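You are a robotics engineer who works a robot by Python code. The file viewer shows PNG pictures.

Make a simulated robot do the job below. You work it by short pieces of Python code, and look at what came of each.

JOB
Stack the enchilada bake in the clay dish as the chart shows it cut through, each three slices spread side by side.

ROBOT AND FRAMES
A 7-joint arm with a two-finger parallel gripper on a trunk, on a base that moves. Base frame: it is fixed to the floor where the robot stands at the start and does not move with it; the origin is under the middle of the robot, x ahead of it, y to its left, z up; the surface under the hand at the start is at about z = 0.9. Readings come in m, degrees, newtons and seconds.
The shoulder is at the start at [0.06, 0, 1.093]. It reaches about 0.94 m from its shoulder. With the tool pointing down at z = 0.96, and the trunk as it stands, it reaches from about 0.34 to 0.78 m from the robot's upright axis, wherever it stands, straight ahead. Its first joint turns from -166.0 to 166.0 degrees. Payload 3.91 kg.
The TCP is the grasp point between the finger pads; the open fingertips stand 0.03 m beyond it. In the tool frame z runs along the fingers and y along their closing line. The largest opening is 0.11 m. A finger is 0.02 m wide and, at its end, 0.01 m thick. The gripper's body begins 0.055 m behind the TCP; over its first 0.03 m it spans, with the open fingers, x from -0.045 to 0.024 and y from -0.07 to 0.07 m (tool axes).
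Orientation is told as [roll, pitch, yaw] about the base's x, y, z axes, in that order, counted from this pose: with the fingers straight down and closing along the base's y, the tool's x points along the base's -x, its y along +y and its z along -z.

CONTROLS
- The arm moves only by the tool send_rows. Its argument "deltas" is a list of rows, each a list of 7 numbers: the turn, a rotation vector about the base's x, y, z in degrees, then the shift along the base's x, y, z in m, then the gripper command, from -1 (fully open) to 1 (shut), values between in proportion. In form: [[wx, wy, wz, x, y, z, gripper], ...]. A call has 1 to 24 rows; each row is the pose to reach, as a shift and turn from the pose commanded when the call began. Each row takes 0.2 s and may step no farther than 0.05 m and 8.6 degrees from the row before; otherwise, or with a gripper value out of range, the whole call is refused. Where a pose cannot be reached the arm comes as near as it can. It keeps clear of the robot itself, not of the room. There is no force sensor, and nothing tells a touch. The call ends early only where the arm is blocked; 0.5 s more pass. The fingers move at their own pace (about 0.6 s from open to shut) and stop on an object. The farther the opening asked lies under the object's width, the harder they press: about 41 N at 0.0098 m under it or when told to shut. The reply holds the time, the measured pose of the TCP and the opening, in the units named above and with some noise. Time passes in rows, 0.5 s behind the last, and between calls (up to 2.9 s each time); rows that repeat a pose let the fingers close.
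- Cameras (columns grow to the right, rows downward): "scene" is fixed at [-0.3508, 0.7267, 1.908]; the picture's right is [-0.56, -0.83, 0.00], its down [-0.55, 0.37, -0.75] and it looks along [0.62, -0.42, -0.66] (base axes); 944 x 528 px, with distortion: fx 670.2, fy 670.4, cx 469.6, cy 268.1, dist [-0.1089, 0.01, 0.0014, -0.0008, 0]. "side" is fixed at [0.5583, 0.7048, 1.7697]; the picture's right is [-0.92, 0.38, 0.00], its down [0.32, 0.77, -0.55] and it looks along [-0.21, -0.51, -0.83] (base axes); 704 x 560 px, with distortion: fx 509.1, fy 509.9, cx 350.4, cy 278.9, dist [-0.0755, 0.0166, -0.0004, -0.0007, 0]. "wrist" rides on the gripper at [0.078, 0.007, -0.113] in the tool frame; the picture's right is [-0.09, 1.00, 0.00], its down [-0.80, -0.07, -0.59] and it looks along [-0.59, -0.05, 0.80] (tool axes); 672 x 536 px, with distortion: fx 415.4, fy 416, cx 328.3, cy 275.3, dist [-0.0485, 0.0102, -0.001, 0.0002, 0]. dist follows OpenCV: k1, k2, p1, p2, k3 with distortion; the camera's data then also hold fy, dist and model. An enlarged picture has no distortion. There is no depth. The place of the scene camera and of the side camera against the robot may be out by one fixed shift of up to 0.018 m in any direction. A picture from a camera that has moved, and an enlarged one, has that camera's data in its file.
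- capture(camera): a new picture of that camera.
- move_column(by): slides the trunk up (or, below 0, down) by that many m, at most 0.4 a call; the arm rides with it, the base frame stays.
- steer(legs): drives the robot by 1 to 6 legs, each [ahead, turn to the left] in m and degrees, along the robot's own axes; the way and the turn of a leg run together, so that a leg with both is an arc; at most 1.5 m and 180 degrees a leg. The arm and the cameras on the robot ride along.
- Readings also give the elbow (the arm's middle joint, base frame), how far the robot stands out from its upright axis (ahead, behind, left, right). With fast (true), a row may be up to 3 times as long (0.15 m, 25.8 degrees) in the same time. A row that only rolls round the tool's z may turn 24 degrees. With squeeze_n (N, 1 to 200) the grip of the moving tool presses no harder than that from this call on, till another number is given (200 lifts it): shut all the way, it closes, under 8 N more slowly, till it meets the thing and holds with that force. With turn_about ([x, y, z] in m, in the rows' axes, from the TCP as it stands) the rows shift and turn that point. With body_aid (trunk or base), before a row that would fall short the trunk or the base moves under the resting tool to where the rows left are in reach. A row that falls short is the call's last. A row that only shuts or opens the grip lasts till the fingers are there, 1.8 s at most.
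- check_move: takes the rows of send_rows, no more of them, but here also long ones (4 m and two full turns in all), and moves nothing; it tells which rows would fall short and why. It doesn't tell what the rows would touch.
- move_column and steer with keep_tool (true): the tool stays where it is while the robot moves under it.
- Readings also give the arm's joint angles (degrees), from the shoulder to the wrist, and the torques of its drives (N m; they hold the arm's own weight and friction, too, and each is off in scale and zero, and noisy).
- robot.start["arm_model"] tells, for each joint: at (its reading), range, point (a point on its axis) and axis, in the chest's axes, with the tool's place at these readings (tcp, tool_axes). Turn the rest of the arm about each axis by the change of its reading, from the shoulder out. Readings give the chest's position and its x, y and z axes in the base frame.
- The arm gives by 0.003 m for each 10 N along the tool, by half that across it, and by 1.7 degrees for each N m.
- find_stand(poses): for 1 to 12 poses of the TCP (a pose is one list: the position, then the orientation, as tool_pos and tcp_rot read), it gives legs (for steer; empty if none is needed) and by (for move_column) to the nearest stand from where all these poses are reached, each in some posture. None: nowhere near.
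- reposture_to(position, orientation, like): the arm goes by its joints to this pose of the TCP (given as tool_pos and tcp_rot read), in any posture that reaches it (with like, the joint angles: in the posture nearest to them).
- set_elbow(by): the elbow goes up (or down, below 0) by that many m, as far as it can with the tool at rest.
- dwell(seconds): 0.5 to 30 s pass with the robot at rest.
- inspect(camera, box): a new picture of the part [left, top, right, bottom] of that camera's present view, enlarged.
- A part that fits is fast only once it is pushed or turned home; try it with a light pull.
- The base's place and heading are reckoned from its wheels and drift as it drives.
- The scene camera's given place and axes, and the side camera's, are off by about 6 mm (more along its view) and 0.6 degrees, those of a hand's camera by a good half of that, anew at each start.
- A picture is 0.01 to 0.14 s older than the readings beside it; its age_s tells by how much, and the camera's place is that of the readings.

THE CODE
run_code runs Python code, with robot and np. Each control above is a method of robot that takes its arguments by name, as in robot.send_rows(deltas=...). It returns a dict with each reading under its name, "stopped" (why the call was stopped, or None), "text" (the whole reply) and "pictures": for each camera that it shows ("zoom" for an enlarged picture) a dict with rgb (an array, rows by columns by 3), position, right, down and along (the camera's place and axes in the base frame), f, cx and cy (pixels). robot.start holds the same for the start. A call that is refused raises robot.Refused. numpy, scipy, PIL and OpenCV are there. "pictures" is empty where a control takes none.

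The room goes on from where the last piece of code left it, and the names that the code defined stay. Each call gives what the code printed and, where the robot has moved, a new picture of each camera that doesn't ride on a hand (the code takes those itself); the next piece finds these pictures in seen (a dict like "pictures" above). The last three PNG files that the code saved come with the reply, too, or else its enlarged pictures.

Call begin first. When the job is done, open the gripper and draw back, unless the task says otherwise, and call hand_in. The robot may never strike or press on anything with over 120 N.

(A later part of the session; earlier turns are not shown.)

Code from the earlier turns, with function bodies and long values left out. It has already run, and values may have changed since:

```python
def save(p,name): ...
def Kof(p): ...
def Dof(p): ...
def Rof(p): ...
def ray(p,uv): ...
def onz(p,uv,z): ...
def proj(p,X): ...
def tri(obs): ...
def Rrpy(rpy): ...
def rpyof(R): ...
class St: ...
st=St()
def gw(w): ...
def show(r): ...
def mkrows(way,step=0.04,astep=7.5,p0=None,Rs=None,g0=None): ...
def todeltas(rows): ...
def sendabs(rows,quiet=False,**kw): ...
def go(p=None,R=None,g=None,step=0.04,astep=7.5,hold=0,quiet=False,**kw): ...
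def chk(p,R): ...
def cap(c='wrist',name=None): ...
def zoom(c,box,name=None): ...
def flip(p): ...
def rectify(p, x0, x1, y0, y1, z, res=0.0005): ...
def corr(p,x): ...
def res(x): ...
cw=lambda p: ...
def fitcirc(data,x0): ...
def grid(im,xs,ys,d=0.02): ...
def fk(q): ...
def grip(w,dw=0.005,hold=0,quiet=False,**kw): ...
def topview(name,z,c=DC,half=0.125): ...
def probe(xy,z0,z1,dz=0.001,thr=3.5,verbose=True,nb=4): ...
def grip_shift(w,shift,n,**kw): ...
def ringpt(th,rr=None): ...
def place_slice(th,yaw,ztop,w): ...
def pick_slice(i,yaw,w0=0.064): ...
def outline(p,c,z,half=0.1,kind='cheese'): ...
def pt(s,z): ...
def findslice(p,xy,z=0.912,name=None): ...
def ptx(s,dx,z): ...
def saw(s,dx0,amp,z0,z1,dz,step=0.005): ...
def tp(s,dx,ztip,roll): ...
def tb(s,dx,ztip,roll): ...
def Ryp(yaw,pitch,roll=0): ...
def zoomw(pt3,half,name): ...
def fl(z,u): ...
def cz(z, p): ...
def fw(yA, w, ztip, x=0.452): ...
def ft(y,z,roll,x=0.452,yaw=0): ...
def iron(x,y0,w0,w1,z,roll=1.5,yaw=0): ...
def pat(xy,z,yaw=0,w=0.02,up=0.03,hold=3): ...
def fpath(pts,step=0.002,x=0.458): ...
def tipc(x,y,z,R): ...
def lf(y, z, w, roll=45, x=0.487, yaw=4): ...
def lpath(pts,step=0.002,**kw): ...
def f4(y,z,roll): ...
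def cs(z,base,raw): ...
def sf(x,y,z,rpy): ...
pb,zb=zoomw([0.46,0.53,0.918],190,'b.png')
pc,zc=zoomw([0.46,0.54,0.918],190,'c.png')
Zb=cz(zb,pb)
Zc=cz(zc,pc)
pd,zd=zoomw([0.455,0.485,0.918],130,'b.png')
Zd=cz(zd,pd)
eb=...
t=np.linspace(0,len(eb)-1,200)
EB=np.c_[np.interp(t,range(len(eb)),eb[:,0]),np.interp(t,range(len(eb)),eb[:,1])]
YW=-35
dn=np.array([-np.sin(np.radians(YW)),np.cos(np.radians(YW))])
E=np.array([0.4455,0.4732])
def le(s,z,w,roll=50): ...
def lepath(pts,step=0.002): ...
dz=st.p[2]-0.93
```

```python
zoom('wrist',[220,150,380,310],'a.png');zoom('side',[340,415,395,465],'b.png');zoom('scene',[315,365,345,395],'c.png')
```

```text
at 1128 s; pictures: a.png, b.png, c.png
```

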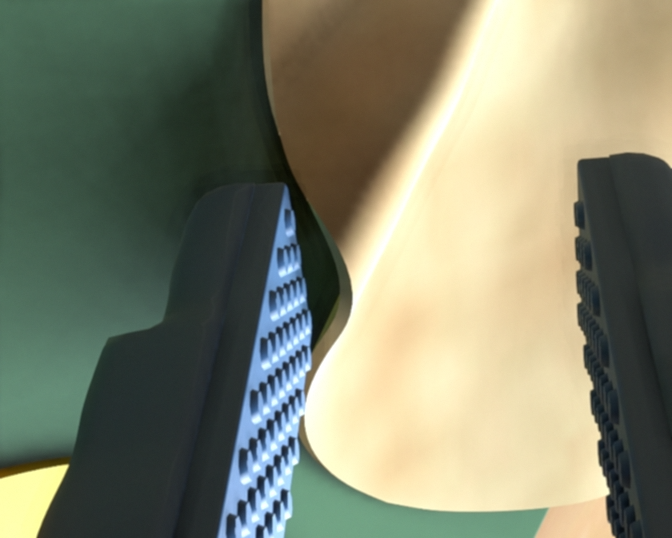

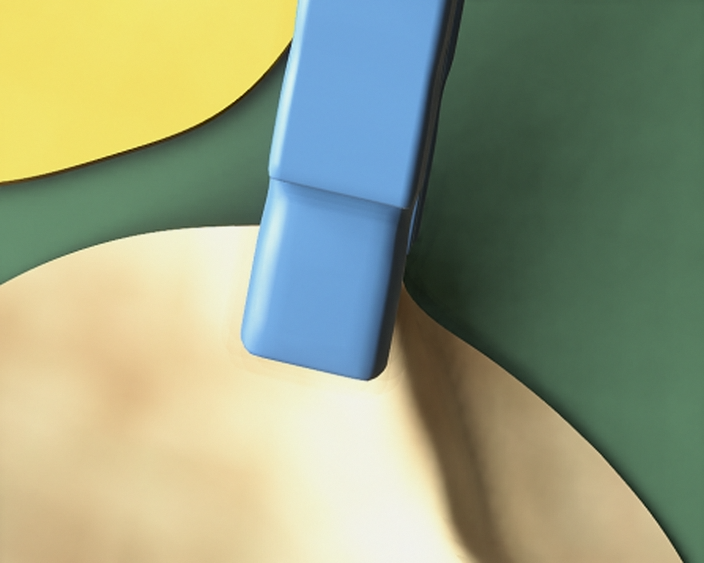

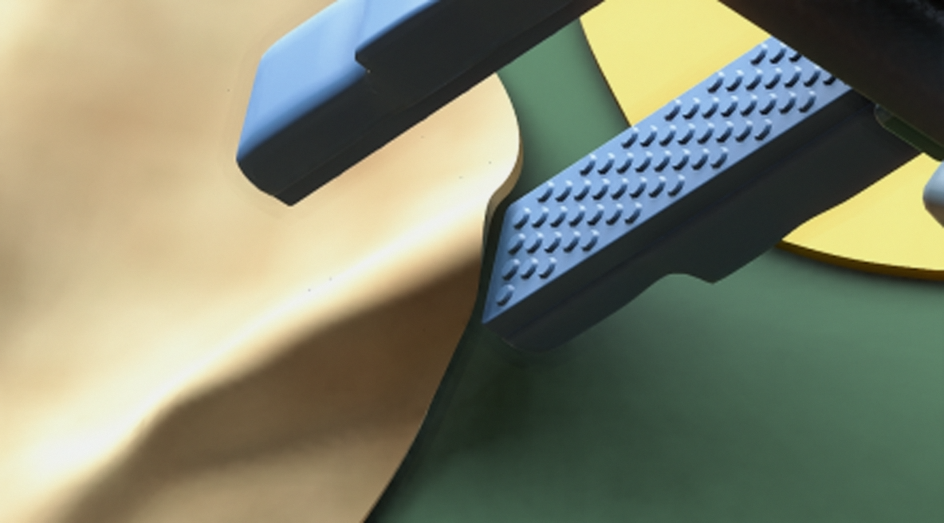

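```python
lepath([(0.016,0.926,0.03,48),(0.004,0.926,0.03,48),(-0.01,0.935,0.03,48)],step=0.002)
zoom('scene',[290,340,360,410],'a.png')
sendabs(mkrows([le(-0.02,0.99,0.03,45)],step=0.015),quiet=True)
go([0.44,0.52,1.06],[0,8,0],g=-1,quiet=True)
pa=topview('a.png',0.922,c=(0.47,0.53),half=0.11)
go([0.41,0.43,1.02],Ryp(62,-35),quiet=True)
go([0.42,0.43,0.968],quiet=True)
pd,zd=zoomw([0.455,0.487,0.918],100,'b.png')
go([0.41,0.43,1.0],quiet=True)
go([0.385,0.49,1.0],Ryp(15,-35),quiet=True)
go([0.385,0.49,0.965],quiet=True)
pb,zb=zoomw([0.455,0.487,0.918],100,'c.png')
go([0.385,0.49,1.01])
```

```text
t 1131.2 pos [0.4319, 0.4539, 0.9651] rot [47.9, -0.1, -35.1] w 0.0297 q [-29.2, 35.6, 24.2, 119.1, 14.7, -20.8, 62.2] stop None
t 1142.4 pos [0.3852, 0.4874, 1.0105] rot [-0.5, -35.0, 15.4] w 0.1099 q [-99.7, 41.0, -47.6, 103.6, 6.2, 22.4, 45.9] stop None
at 1142 s; pictures: scene, side, a.png, b.png, c.png
```

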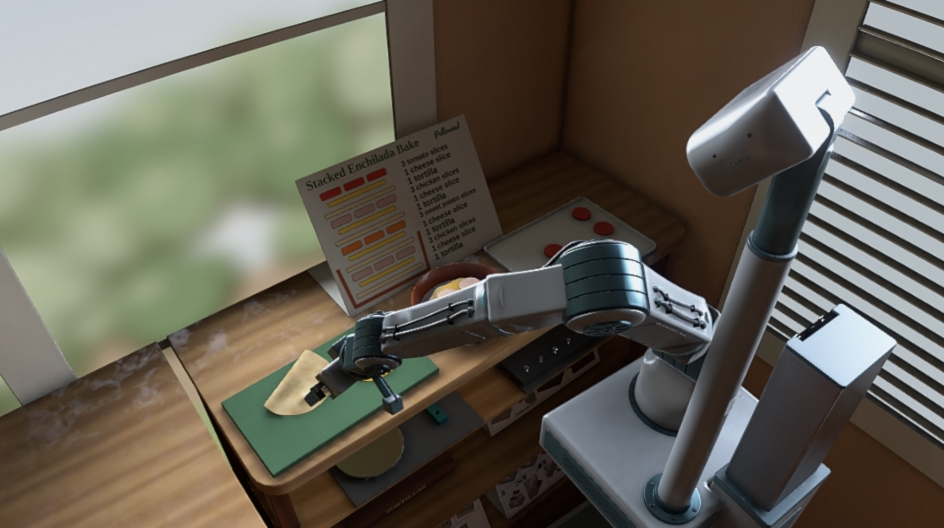

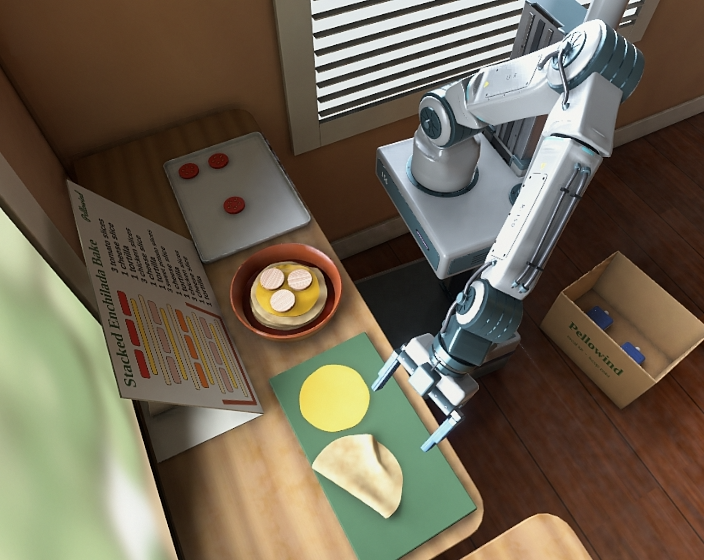

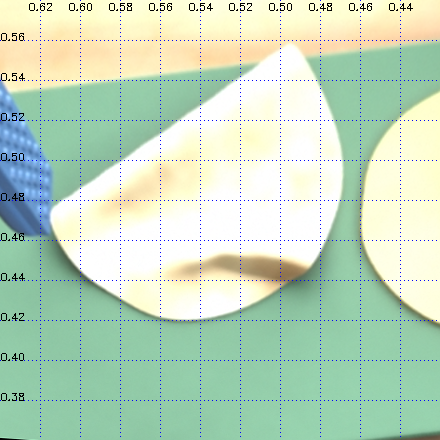

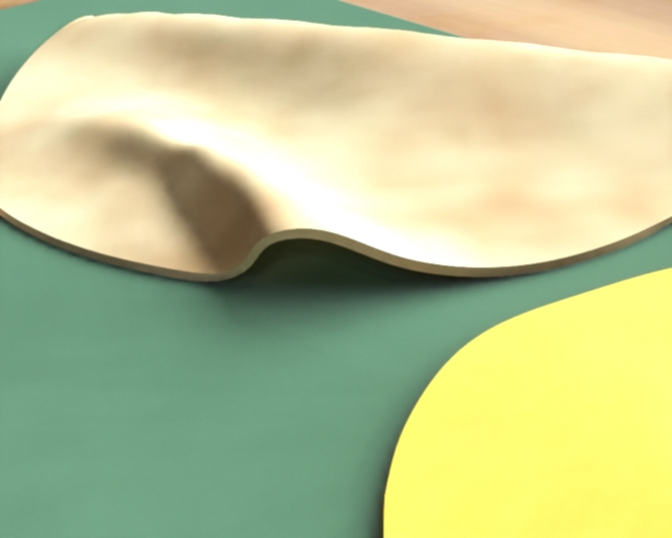

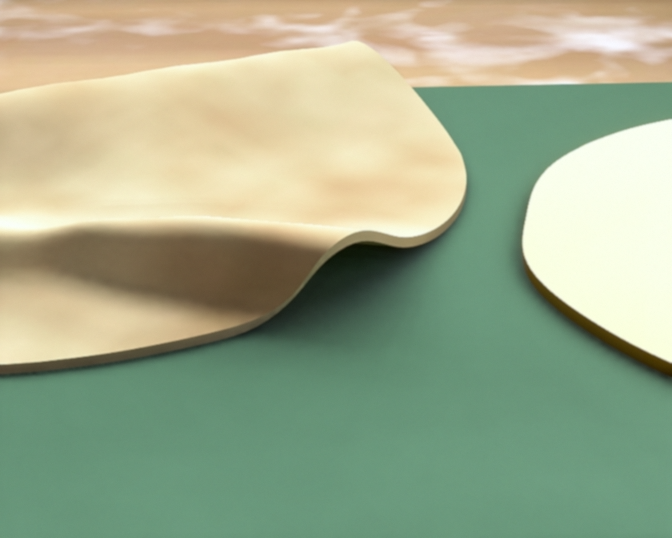

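```python
Zd=cz(zd,pd);Zb=cz(zb,pb)
for q,e in [((300,235),(362,237)),((265,244),(335,252)),((225,277),(265,318)),((350,246),(385,239)),((400,264),(412,243))]:
    print(q,tri([(Zb,fl(zb,e)),(Zd,fl(zd,q))]))
```

```text
(300, 235) (array([0.4459, 0.4816, 0.9274]), [0.00018500570942823252, 0.0001850057094279326])
(265, 244) (array([0.4419, 0.4851, 0.9262]), [0.00020213123954895232, 0.00020213123954852151])
(225, 277) (array([0.44  , 0.4956, 0.9165]), [0.00032731706659131155, 0.00032731706659126623])
(350, 246) (array([0.4527, 0.4788, 0.9244]), [0.00039943932473760266, 0.00039943932473758667])
(400, 264) (array([0.4591, 0.4751, 0.921 ]), [0.00035404887152698256, 0.00035404887152699677])
at 1142 s; pictures: none, as the robot has not moved
```

```python
def lpath2(pts,step=0.002):
    # (x,y,z,w,roll,yaw)
    rows=[];P=np.array(pts,float);k=np.array([1,1,1,0.5,0.001,0.001])
    for a,b in zip(P[:-1],P[1:]):
        n=max(1,int(np.ceil(np.abs((b-a)*k).max()/step)))
        for i in range(1,n+1):
            x,y,z,w,ro,ya=a+(b-a)*i/n; rows.append(lf(y,z,w,roll=ro,x=x,yaw=ya))
    return sendabs(rows)
go([0.42,0.45,1.04],[0,0,0],g=gw(0.03),quiet=True)
sendabs(mkrows([lf(0.465,0.99,0.03,roll=50,x=0.4395,yaw=3)]),quiet=True)
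sendabs(mkrows([lf(0.474,0.93,0.03,roll=50,x=0.4395,yaw=3)],step=0.01))
dz=st.p[2]-0.93
o=probe(st.p[:2].copy(),0.926+dz,0.916+dz,thr=1.5); zp=st.p[2]-dz;print('pad z',zp)
zp=min(zp+0.0008,0.9205)
lpath2([(0.4395,0.474,zp,0.03,50,3),(0.4395,0.487,zp,0.03,50,3)])
zoom('scene',[305,360,345,400],'a.png');zoom('wrist',[220,150,380,310],'b.png')
lpath2([(0.4395,0.487,zp,0.03,50,3),(0.440,0.490,0.927,0.03,50,3)])
zoom('scene',[305,360,345,400],'c.png')
```

```text
t 1147.8 pos [0.4403, 0.4598, 0.9595] rot [49.9, -0.2, 3.0] w 0.0302 q [-36.2, 39.7, 2.3, 107.5, 91.1, 37.5, -45.2] stop None
0.9568 -1.3mm -0.0N | 0.9558 -1.6mm -0.0N | 0.9548 -0.7mm 0.1N | 0.9538 -0.9mm 0.1N | 0.9528 -2.1mm -0.4N | 0.9518 -1.1mm 0.2N | 0.9508 -0.6mm 1.7N
pad z 0.92
t 1152.9 pos [0.44, 0.4734, 0.9498] rot [49.8, -0.1, 3.0] w 0.0304 q [-37.0, 41.5, 2.9, 105.8, 91.8, 36.4, -45.1] stop None
t 1154.1 pos [0.4409, 0.4766, 0.9587] rot [49.9, -0.2, 3.0] w 0.0304 q [-37.3, 40.9, 2.8, 105.3, 90.6, 36.3, -43.4] stop None
at 1154 s; pictures: scene, side, a.png, b.png, c.png
```

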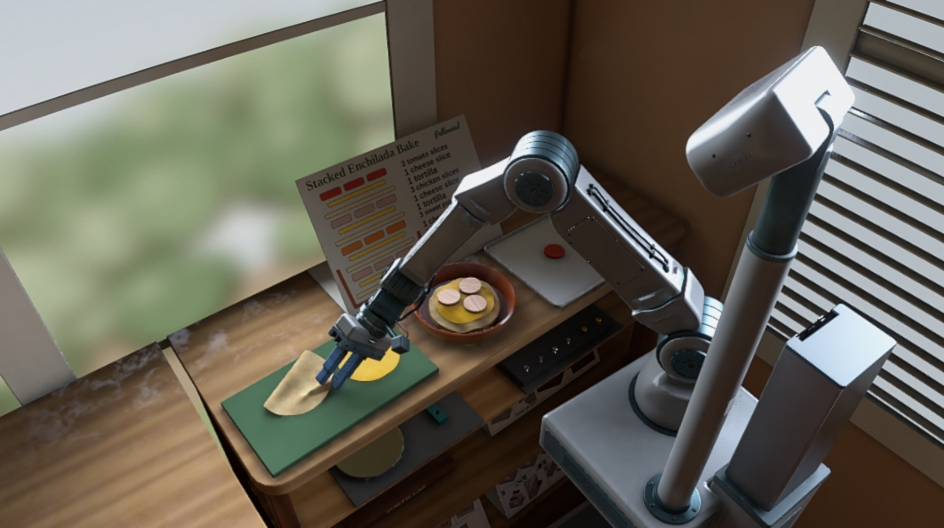

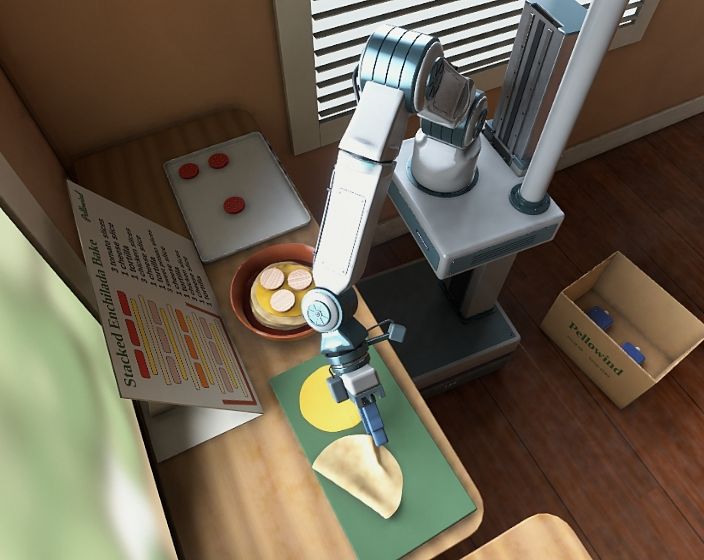

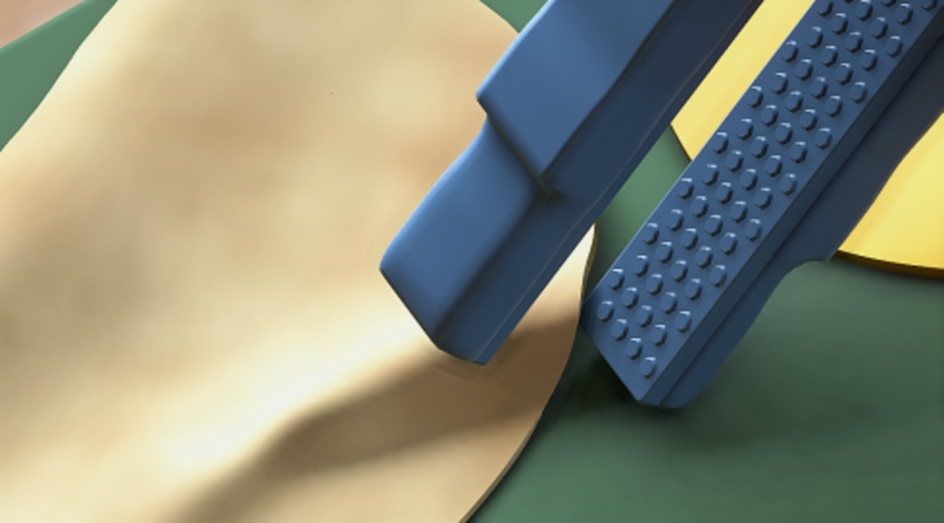

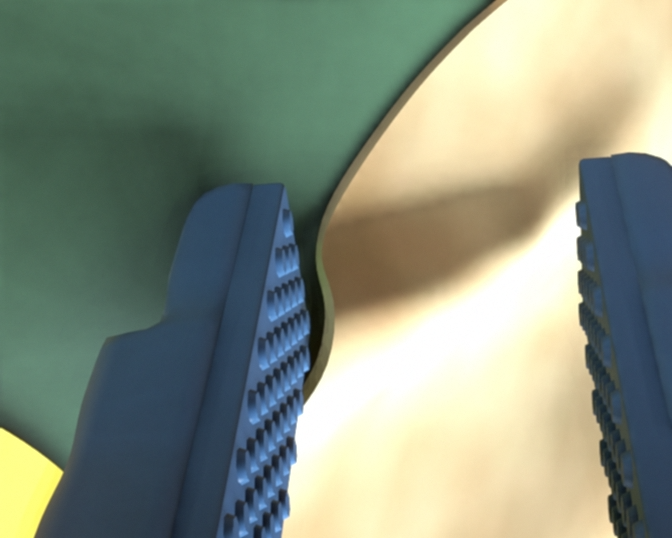

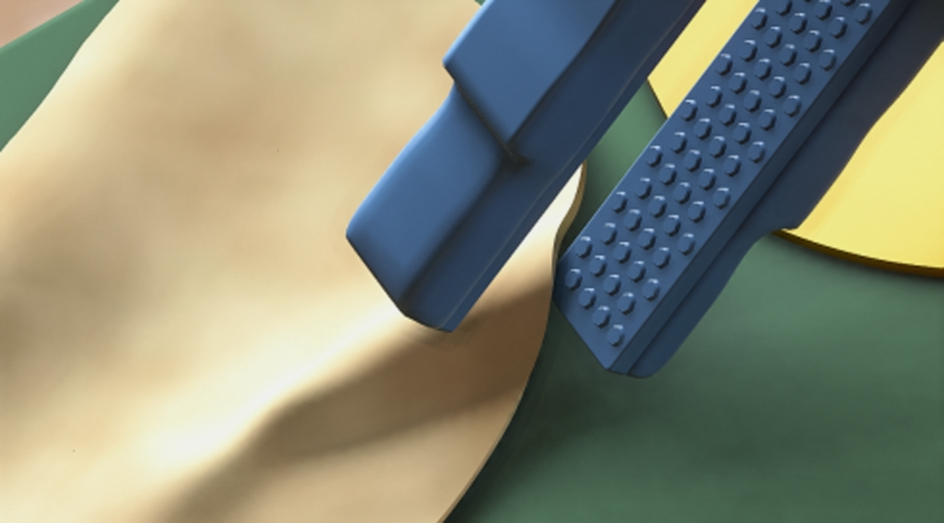

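```python
lpath2([(0.440,0.490,0.927,0.03,50,3),(0.446,0.491,0.926,0.03,50,3),(0.454,0.491,0.926,0.03,50,3)],step=0.002)
zoom('scene',[300,355,345,400],'a.png');zoom('wrist',[220,150,400,330],'b.png');zoom('side',[340,415,405,475],'c.png')
```

```text
t 1156.2 pos [0.4549, 0.4777, 0.9567] rot [49.9, -0.2, 3.0] w 0.0304 q [-36.9, 42.2, 2.4, 102.8, 88.6, 37.0, -41.5] stop None
at 1156 s; pictures: scene, side, a.png, b.png, c.png
```

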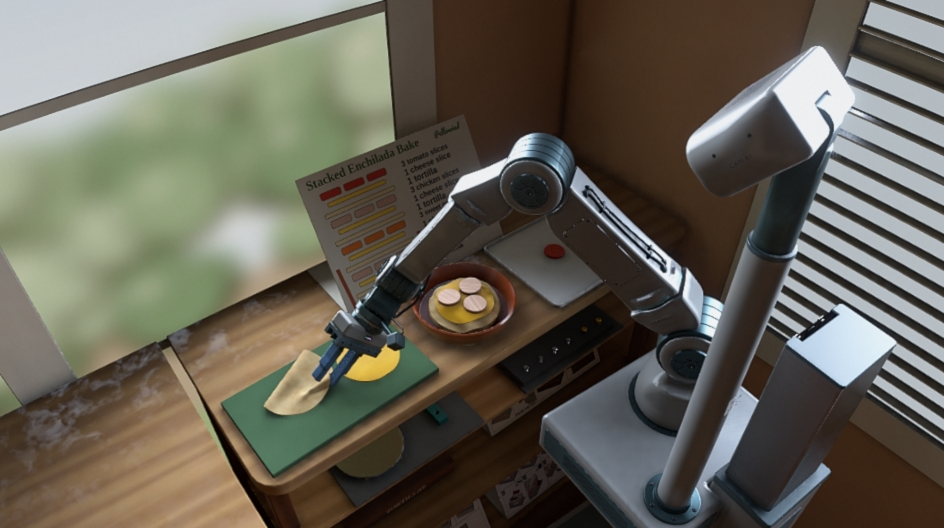

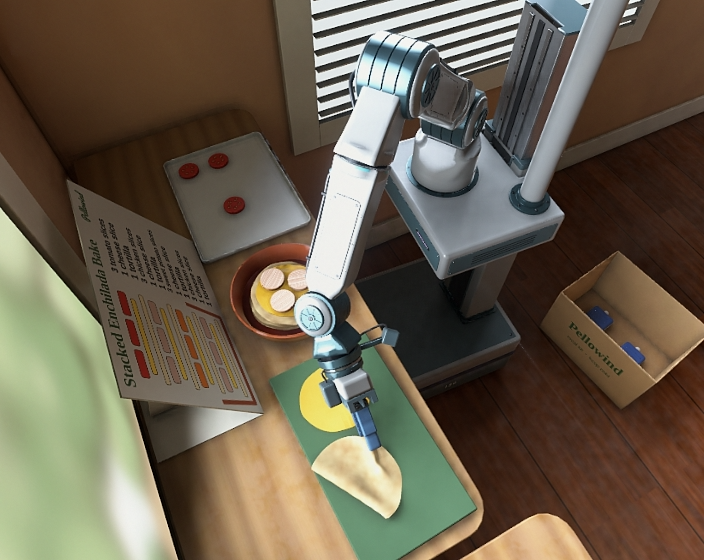

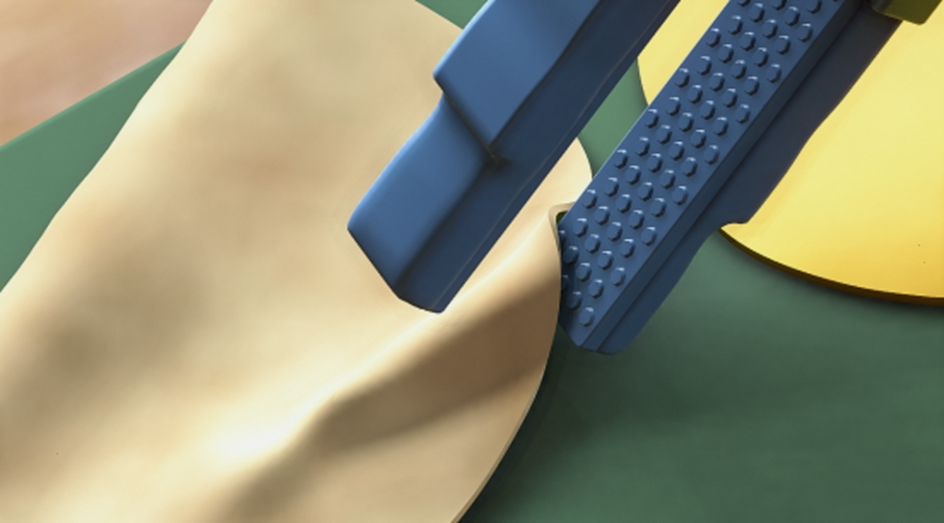

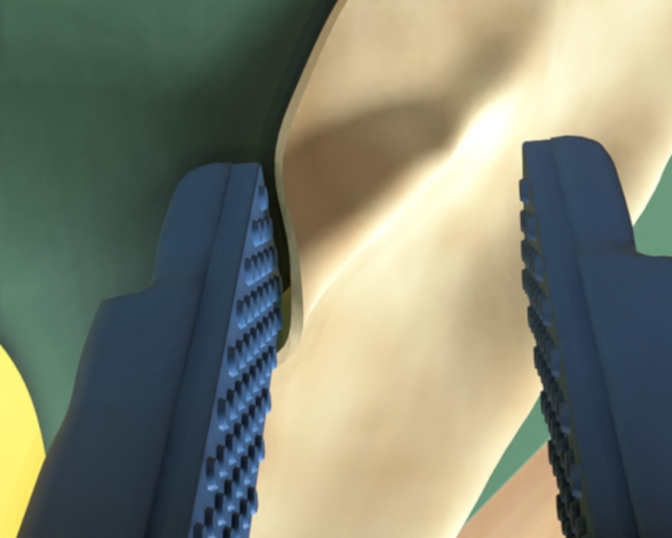

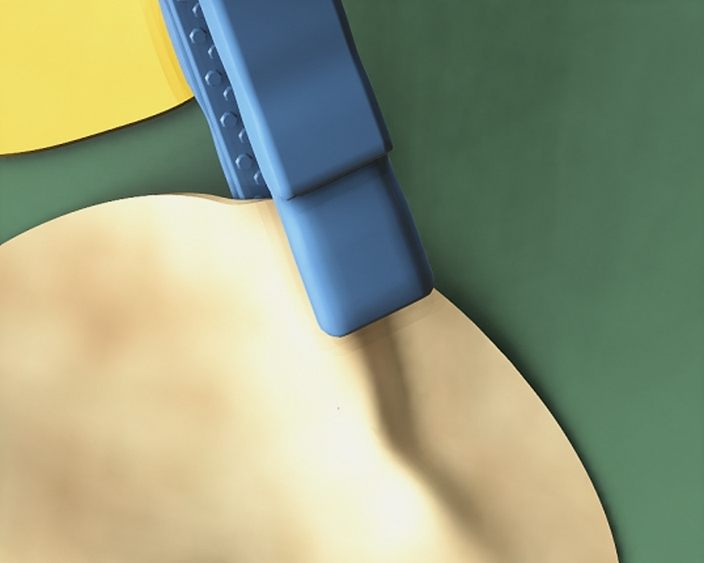

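```python
lpath2([(0.454,0.491,0.926,0.03,50,3),(0.455,0.495,0.928,0.03,48,-14),(0.458,0.502,0.930,0.028,46,-30)],step=0.003)
zoom('scene',[295,350,345,400],'a.png')
lpath2([(0.458,0.502,0.930,0.028,46,-30),(0.459,0.504,0.932,0.010,45,-30),(0.459,0.504,0.932,0.001,45,-30)],step=0.002)
go(hold=2)
zoom('scene',[295,350,345,400],'b.png');zoom('side',[340,415,405,475],'c.png')
```

```text
t 1159.3 pos [0.4513, 0.4912, 0.961] rot [46.0, 0.0, -29.9] w 0.0283 q [-54.5, 37.7, -7.3, 109.6, 138.6, 17.1, -54.5] stop None
t 1161.1 pos [0.4482, 0.487, 0.953] rot [44.9, 0.1, -29.9] w 0.0016 q [-54.7, 38.0, -7.6, 110.4, 138.5, 17.3, -54.5] stop None
t 1161.8 pos [0.4484, 0.487, 0.953] rot [44.9, 0.1, -29.9] w 0.0016 q [-54.7, 38.0, -7.6, 110.4, 138.5, 17.3, -54.5] stop None
at 1162 s; pictures: scene, side, a.png, b.png, c.png
```

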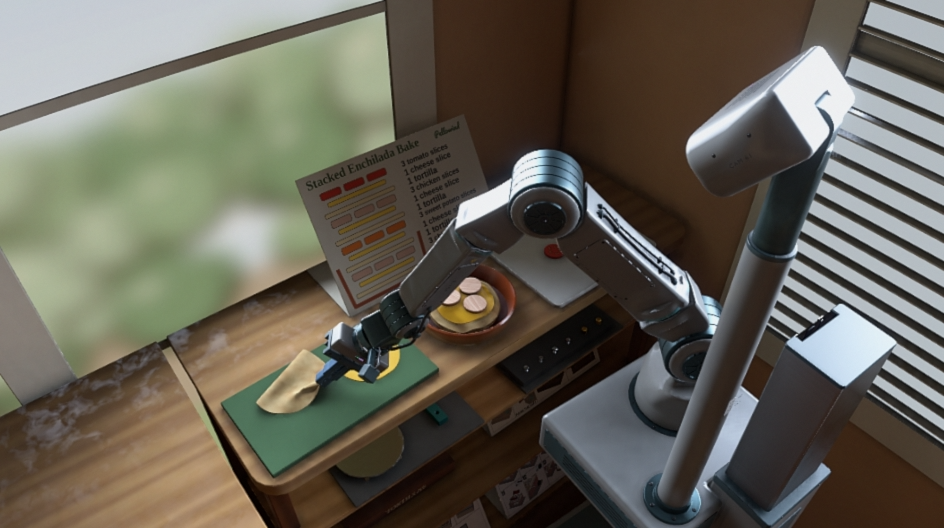

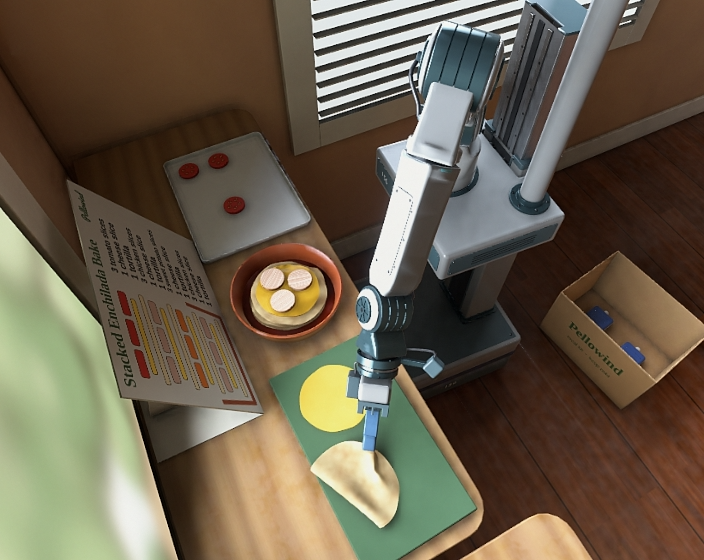

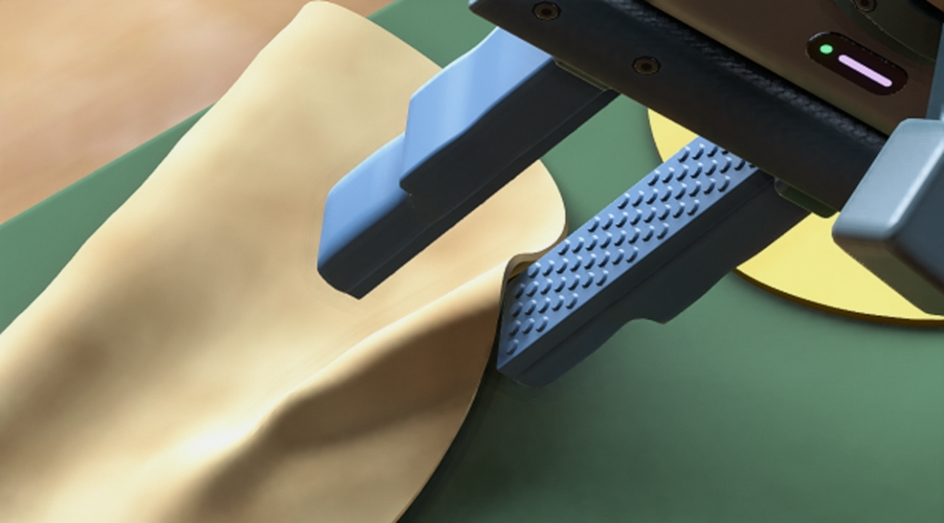

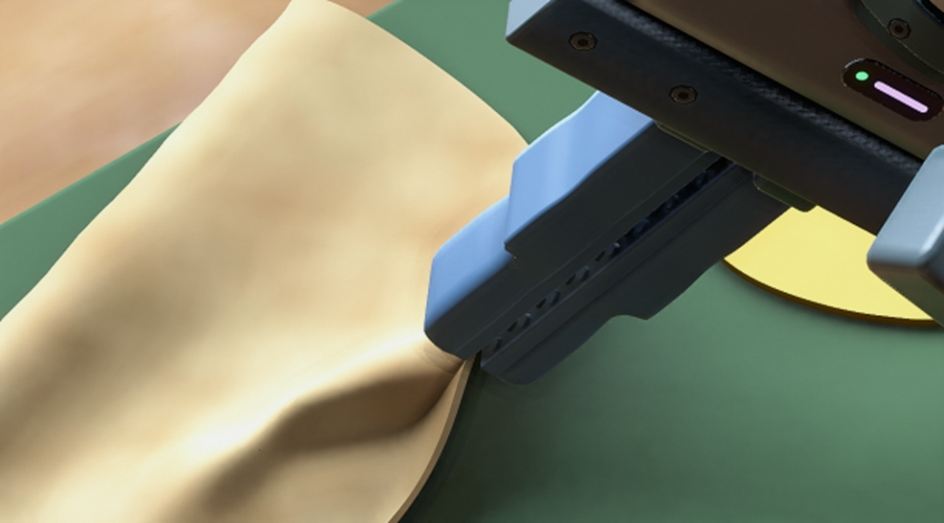

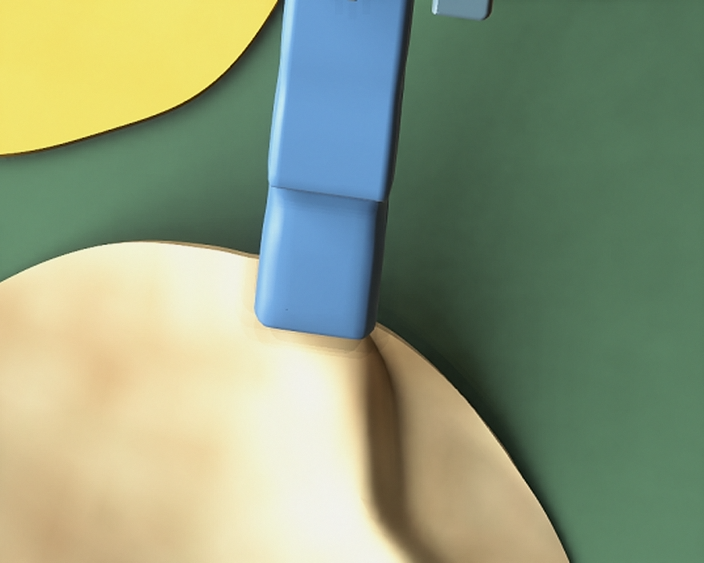

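```python
def dirv(y): return np.array([-np.sin(np.radians(y)),np.cos(np.radians(y))])
C0=np.array([0.459,0.504])+0.07*dirv(-30); P1=np.array([0.333,0.545]); C1=P1+0.07*dirv(-83)
pts=[]
for t in np.linspace(0,1,7):
    ya=-30-53*t; p_=C0+(C1-C0)*t-0.07*dirv(ya); pts.append((p_[0],p_[1],0.932-0.004*t,0.001,45,ya))
print(np.round(pts,3))
rows=[lf(q[1],q[2],q[3],roll=q[4],x=q[0],yaw=q[5]) for q in pts[1:]]
print(robot.check_move(deltas=todeltas(rows))['text'])
```

```text
[[  0.459   0.504   0.932   0.001  45.    -30.   ]
 [  0.435   0.508   0.931   0.001  45.    -38.833]
 [  0.412   0.514   0.931   0.001  45.    -47.667]
 [  0.39    0.52    0.93    0.001  45.    -56.5  ]
 [  0.369   0.528   0.929   0.001  45.    -65.333]
 [  0.35    0.536   0.929   0.001  45.    -74.167]
 [  0.333   0.545   0.928   0.001  45.    -83.   ]]
every row is in reach
at 1162 s; pictures: scene, side
```

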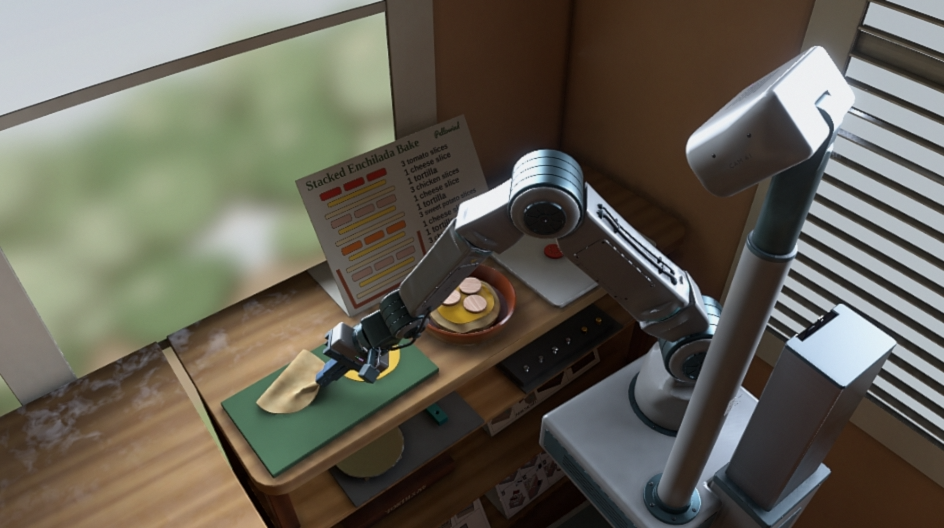

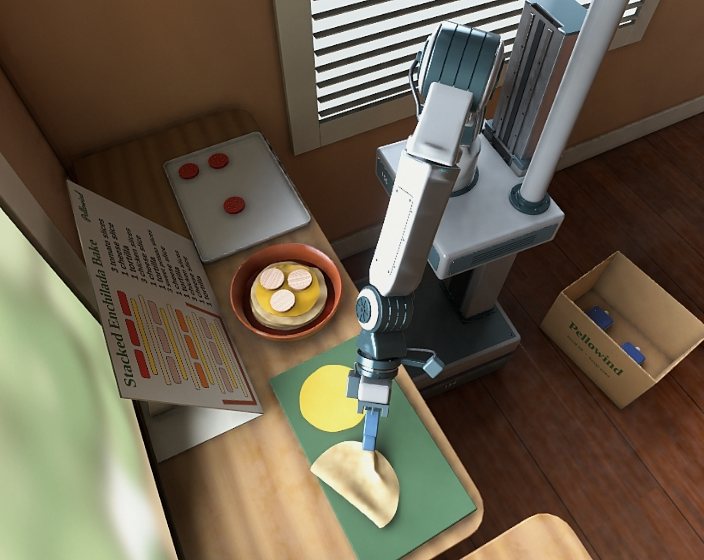

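```python
lpath2(pts[:4],step=0.004)
zoom('scene',[240,340,400,470],'a.png');cap('wrist','b.png')
```

```text
t 1166.0 pos [0.3715, 0.5087, 0.9501] rot [44.8, -0.2, -56.2] w 0.0016 q [-100.6, 47.1, -45.4, 112.4, 155.9, 6.7, -22.4] stop None
at 1166 s; pictures: scene, side, a.png, b.png
```

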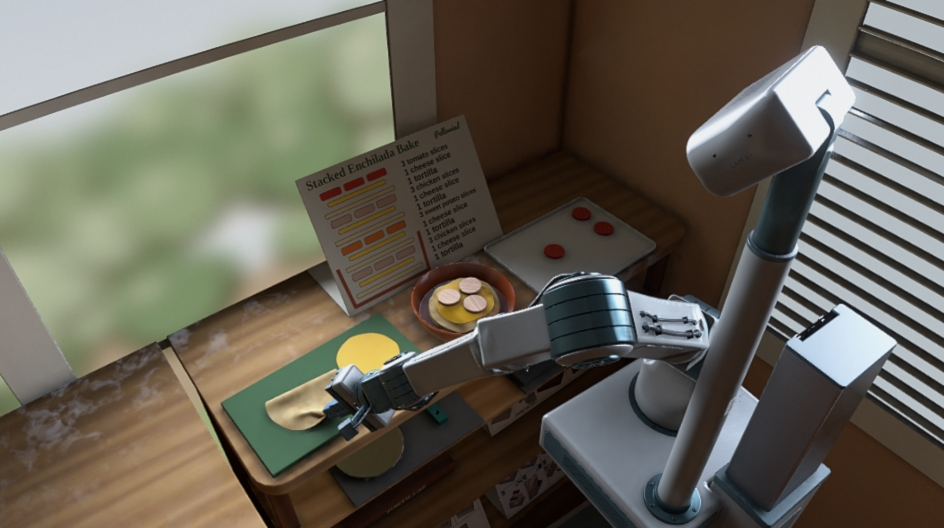

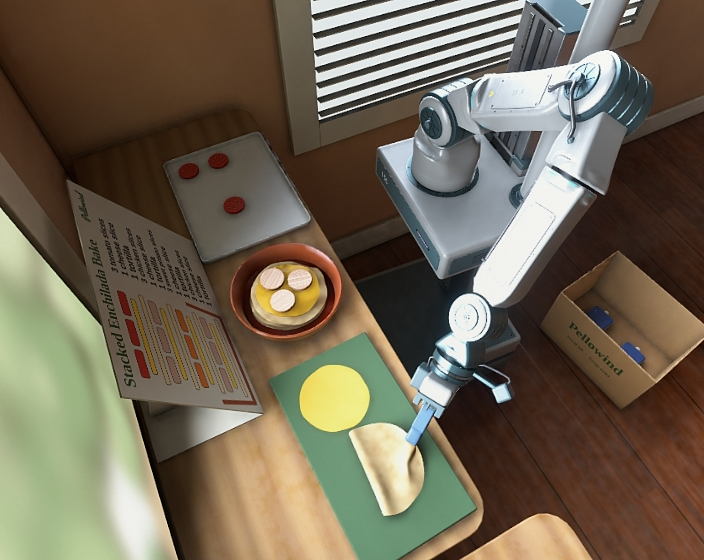

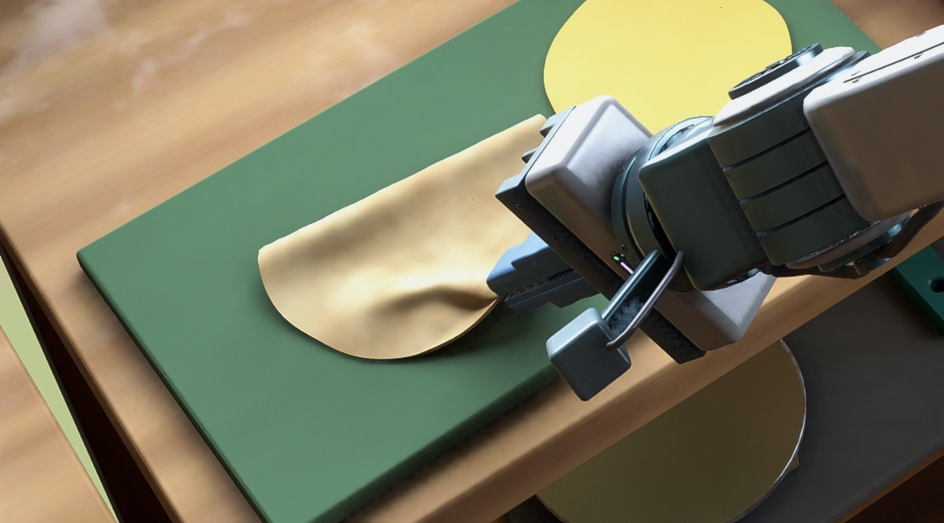

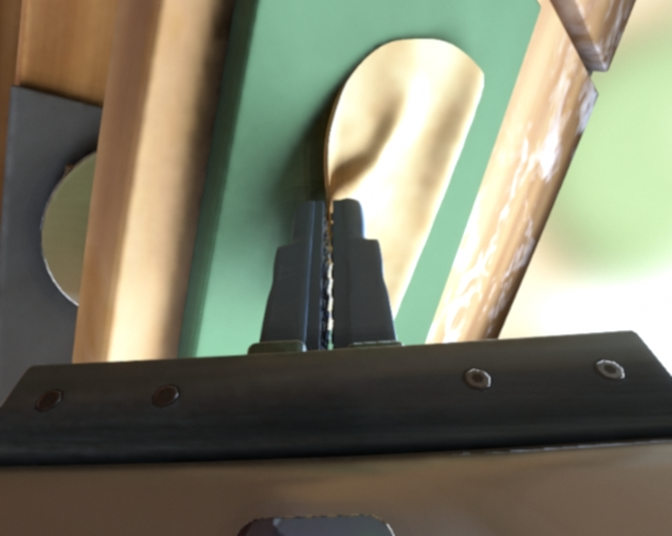

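```python
pp=[pts[3],(0.340,0.520,0.927,0.001,45,-54),(0.339,0.520,0.921,0.001,45,-54)]
print(robot.check_move(deltas=todeltas([lf(q[1],q[2],q[3],roll=q[4],x=q[0],yaw=q[5]) for q in pp[1:]]))['text'])
lpath2(pp,step=0.004)
zoom('scene',[260,370,400,480],'a.png');cap('wrist','b.png');zoom('side',[360,400,470,520],'c.png')
```

```text
every row is in reach
t 1169.4 pos [0.3216, 0.5082, 0.9405] rot [45.3, -0.1, -54.0] w 0.0016 q [-112.8, 51.6, -53.9, 117.2, 142.5, 11.3, -2.1] stop None
at 1169 s; pictures: scene, side, a.png, b.png, c.png
```

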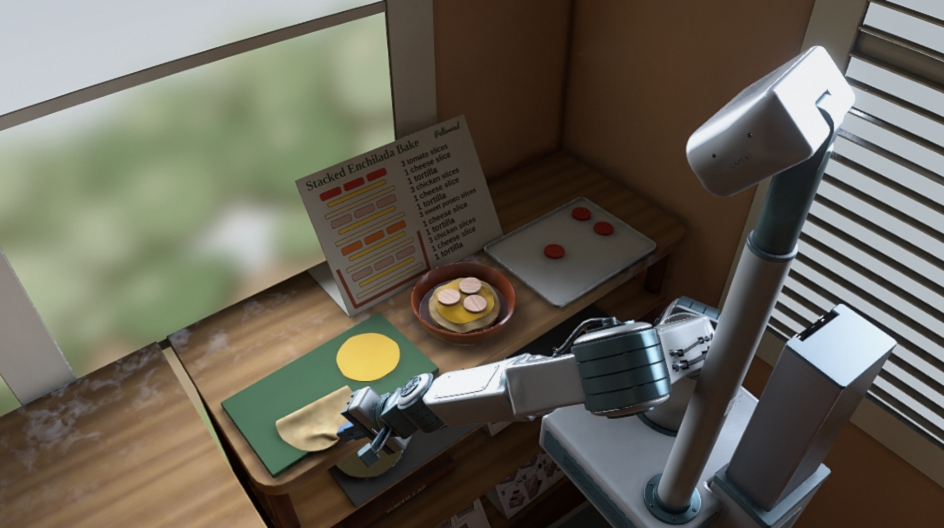

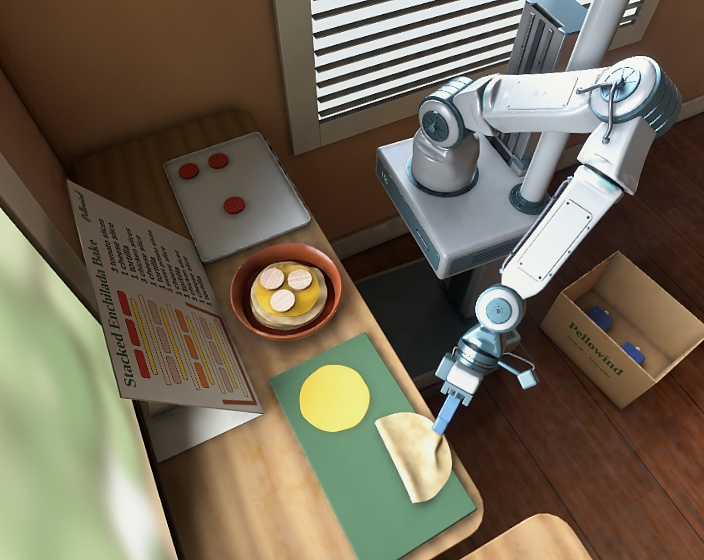

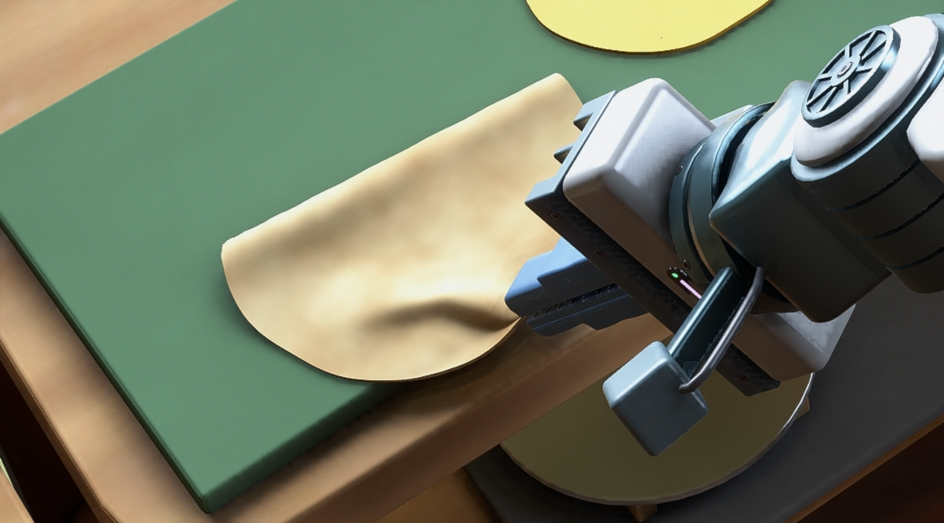

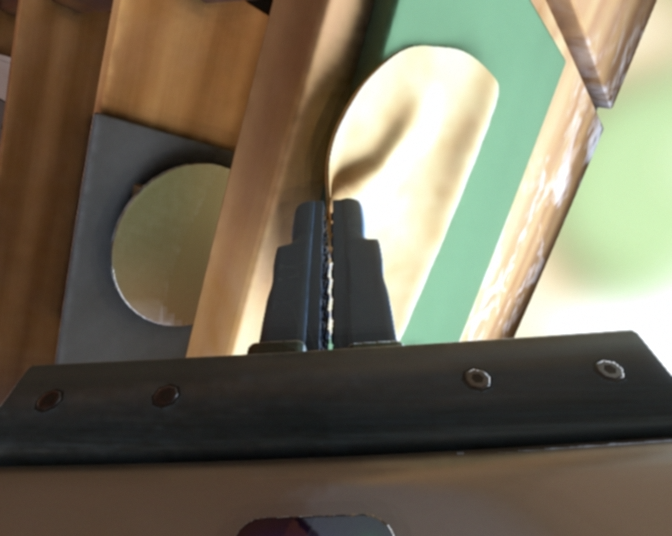

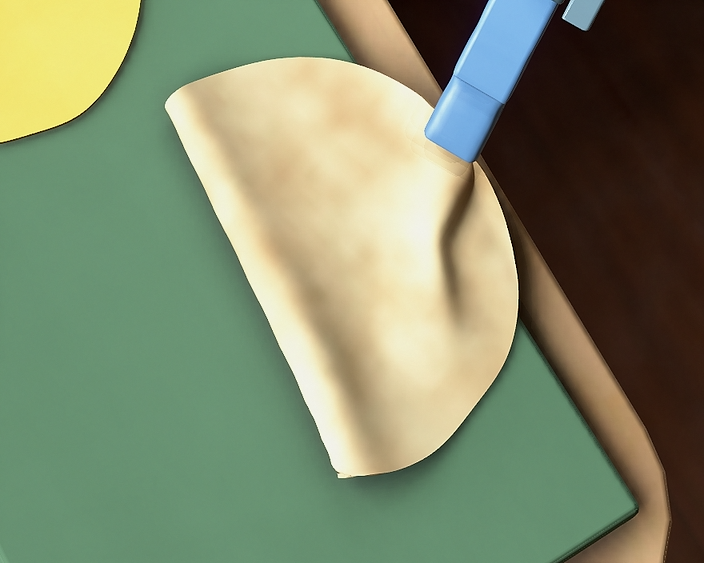

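```python
d=dirv(-54)
q0=np.array([0.339,0.520]);q1=q0+d*0.011
lpath2([pp[-1],(*q0,0.919,0.012,45,-54),(*q0,0.914,0.024,50,-54),(*q0,0.9115,0.028,56,-54),(*q1,0.9115,0.028,56,-54)],step=0.002)
print(st.last['joint torques'])
zoom('scene',[305,405,365,465],'a.png');zoom('wrist',[220,130,400,310],'b.png');zoom('side',[405,405,465,465],'c.png')
```

```text
!!! stopped/short 0.009769925995523529 time_s: 1171.8
tool_pos: [0.3268, 0.5102, 0.9416]
tcp_rot: [48.6, -0.1, -53.9]
grip_width: 0.0245
joint angles: [-113.7, 53.4, -54.8, 117.5, 156.6, 13.1, -14.2]
joint torques: [-0.27, -15.71, -6.65, -4.2, 0.27, 0.28, 0.08]
elbow: [-0.0407, 0.3047, 1.3051]
out of reach, approached as far as the arm can: row 7 (row 7: the arm would meet the robot's body; short by 0.001 m and 3.0 degrees)
joints allow a turn about the tool's z of: [190.0, 0.0]
trunk travel left (down, up): [-0.543, 0.067]
robot x, y, heading: [-0.0012, 0.001, 0.1]
stands out: [0.362, 0.25, 0.543, 0.258]
chest position: [0.0002, -0.0001, 1.0971]
chest axes: [[1.0, 0.0, 0.0], [0.0, 1.0, -0.0003], [0.0, 0.0003, 1.0]]
Traceback (most recent call last):
  File "code169", line 3, in <module>
    lpath2([pp[-1],(*q0,0.919,0.012,45,-54),(*q0,0.914,0.024,50,-54),(*q0,0.9115,0.028,56,-54),(*q1,0.9115,0.028,56,-54)],step=0.002)
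    ~~~~~~^^^^^^^^^^^^^^^^^^^^^^^^^^^^^^^^^^^^^^^^^^^^^^^^^^^^^^^^^^^^^^^^^^^^^^^^^^^^^^^^^^^^^^^^^^^^^^^^^^^^^^^^^^^^^^^^^^^^^^^^^^^
  File "code163", line 8, in lpath2
    return sendabs(rows)
  File "code3", line 34, in sendabs
    raise RuntimeError('stopped')
RuntimeError: stopped
at 1172 s; pictures: scene, side
```

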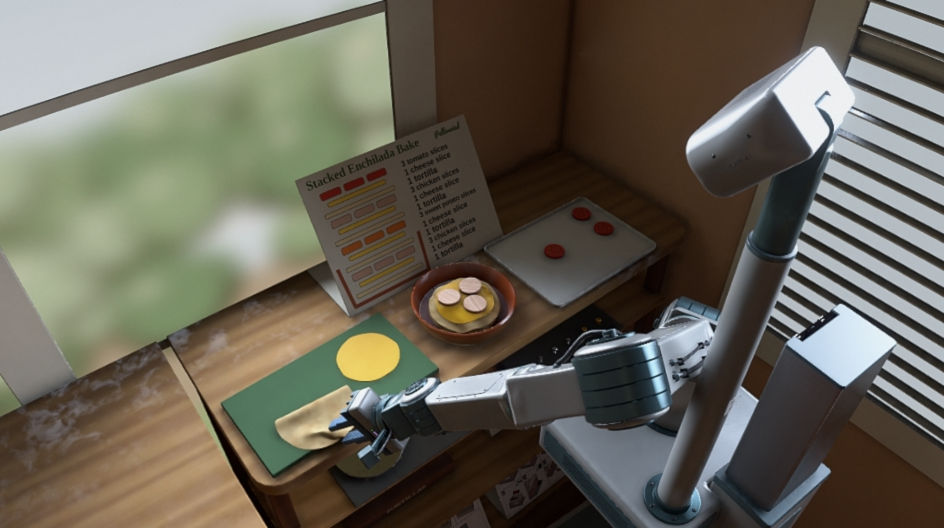

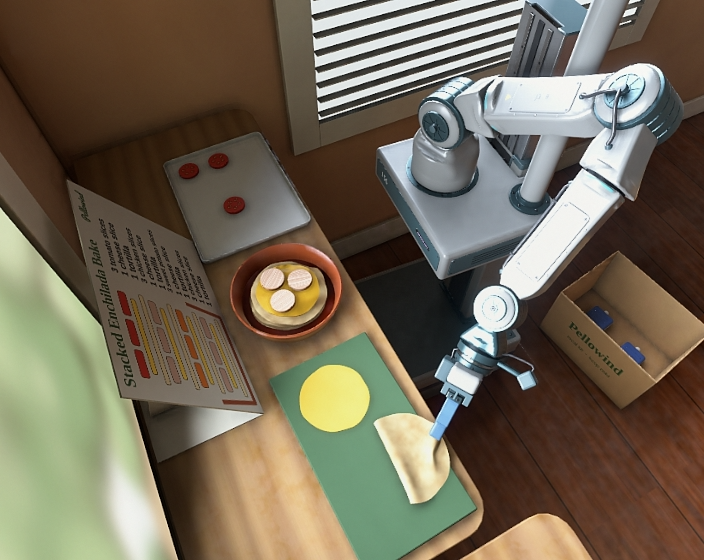

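```python
st.g=gw(0.0245)
zoom('scene',[305,405,365,465],'a.png');zoom('wrist',[220,130,400,310],'b.png');zoom('side',[405,405,465,465],'c.png')
pn=st.p+np.array([*(-dirv(-54)*0.012),0.010])
print(chk(pn,Rrpy([42,0,-52])))
print(robot.check_move(deltas=todeltas([(pn,Rrpy([42,0,-52]),st.g),(pn+[0,0,0.07],Rrpy([25,0,-45]),st.g)]))['text'])
```

```text
every row is in reach
every row is in reach
at 1172 s; pictures: scene, side, a.png, b.png, c.png
```

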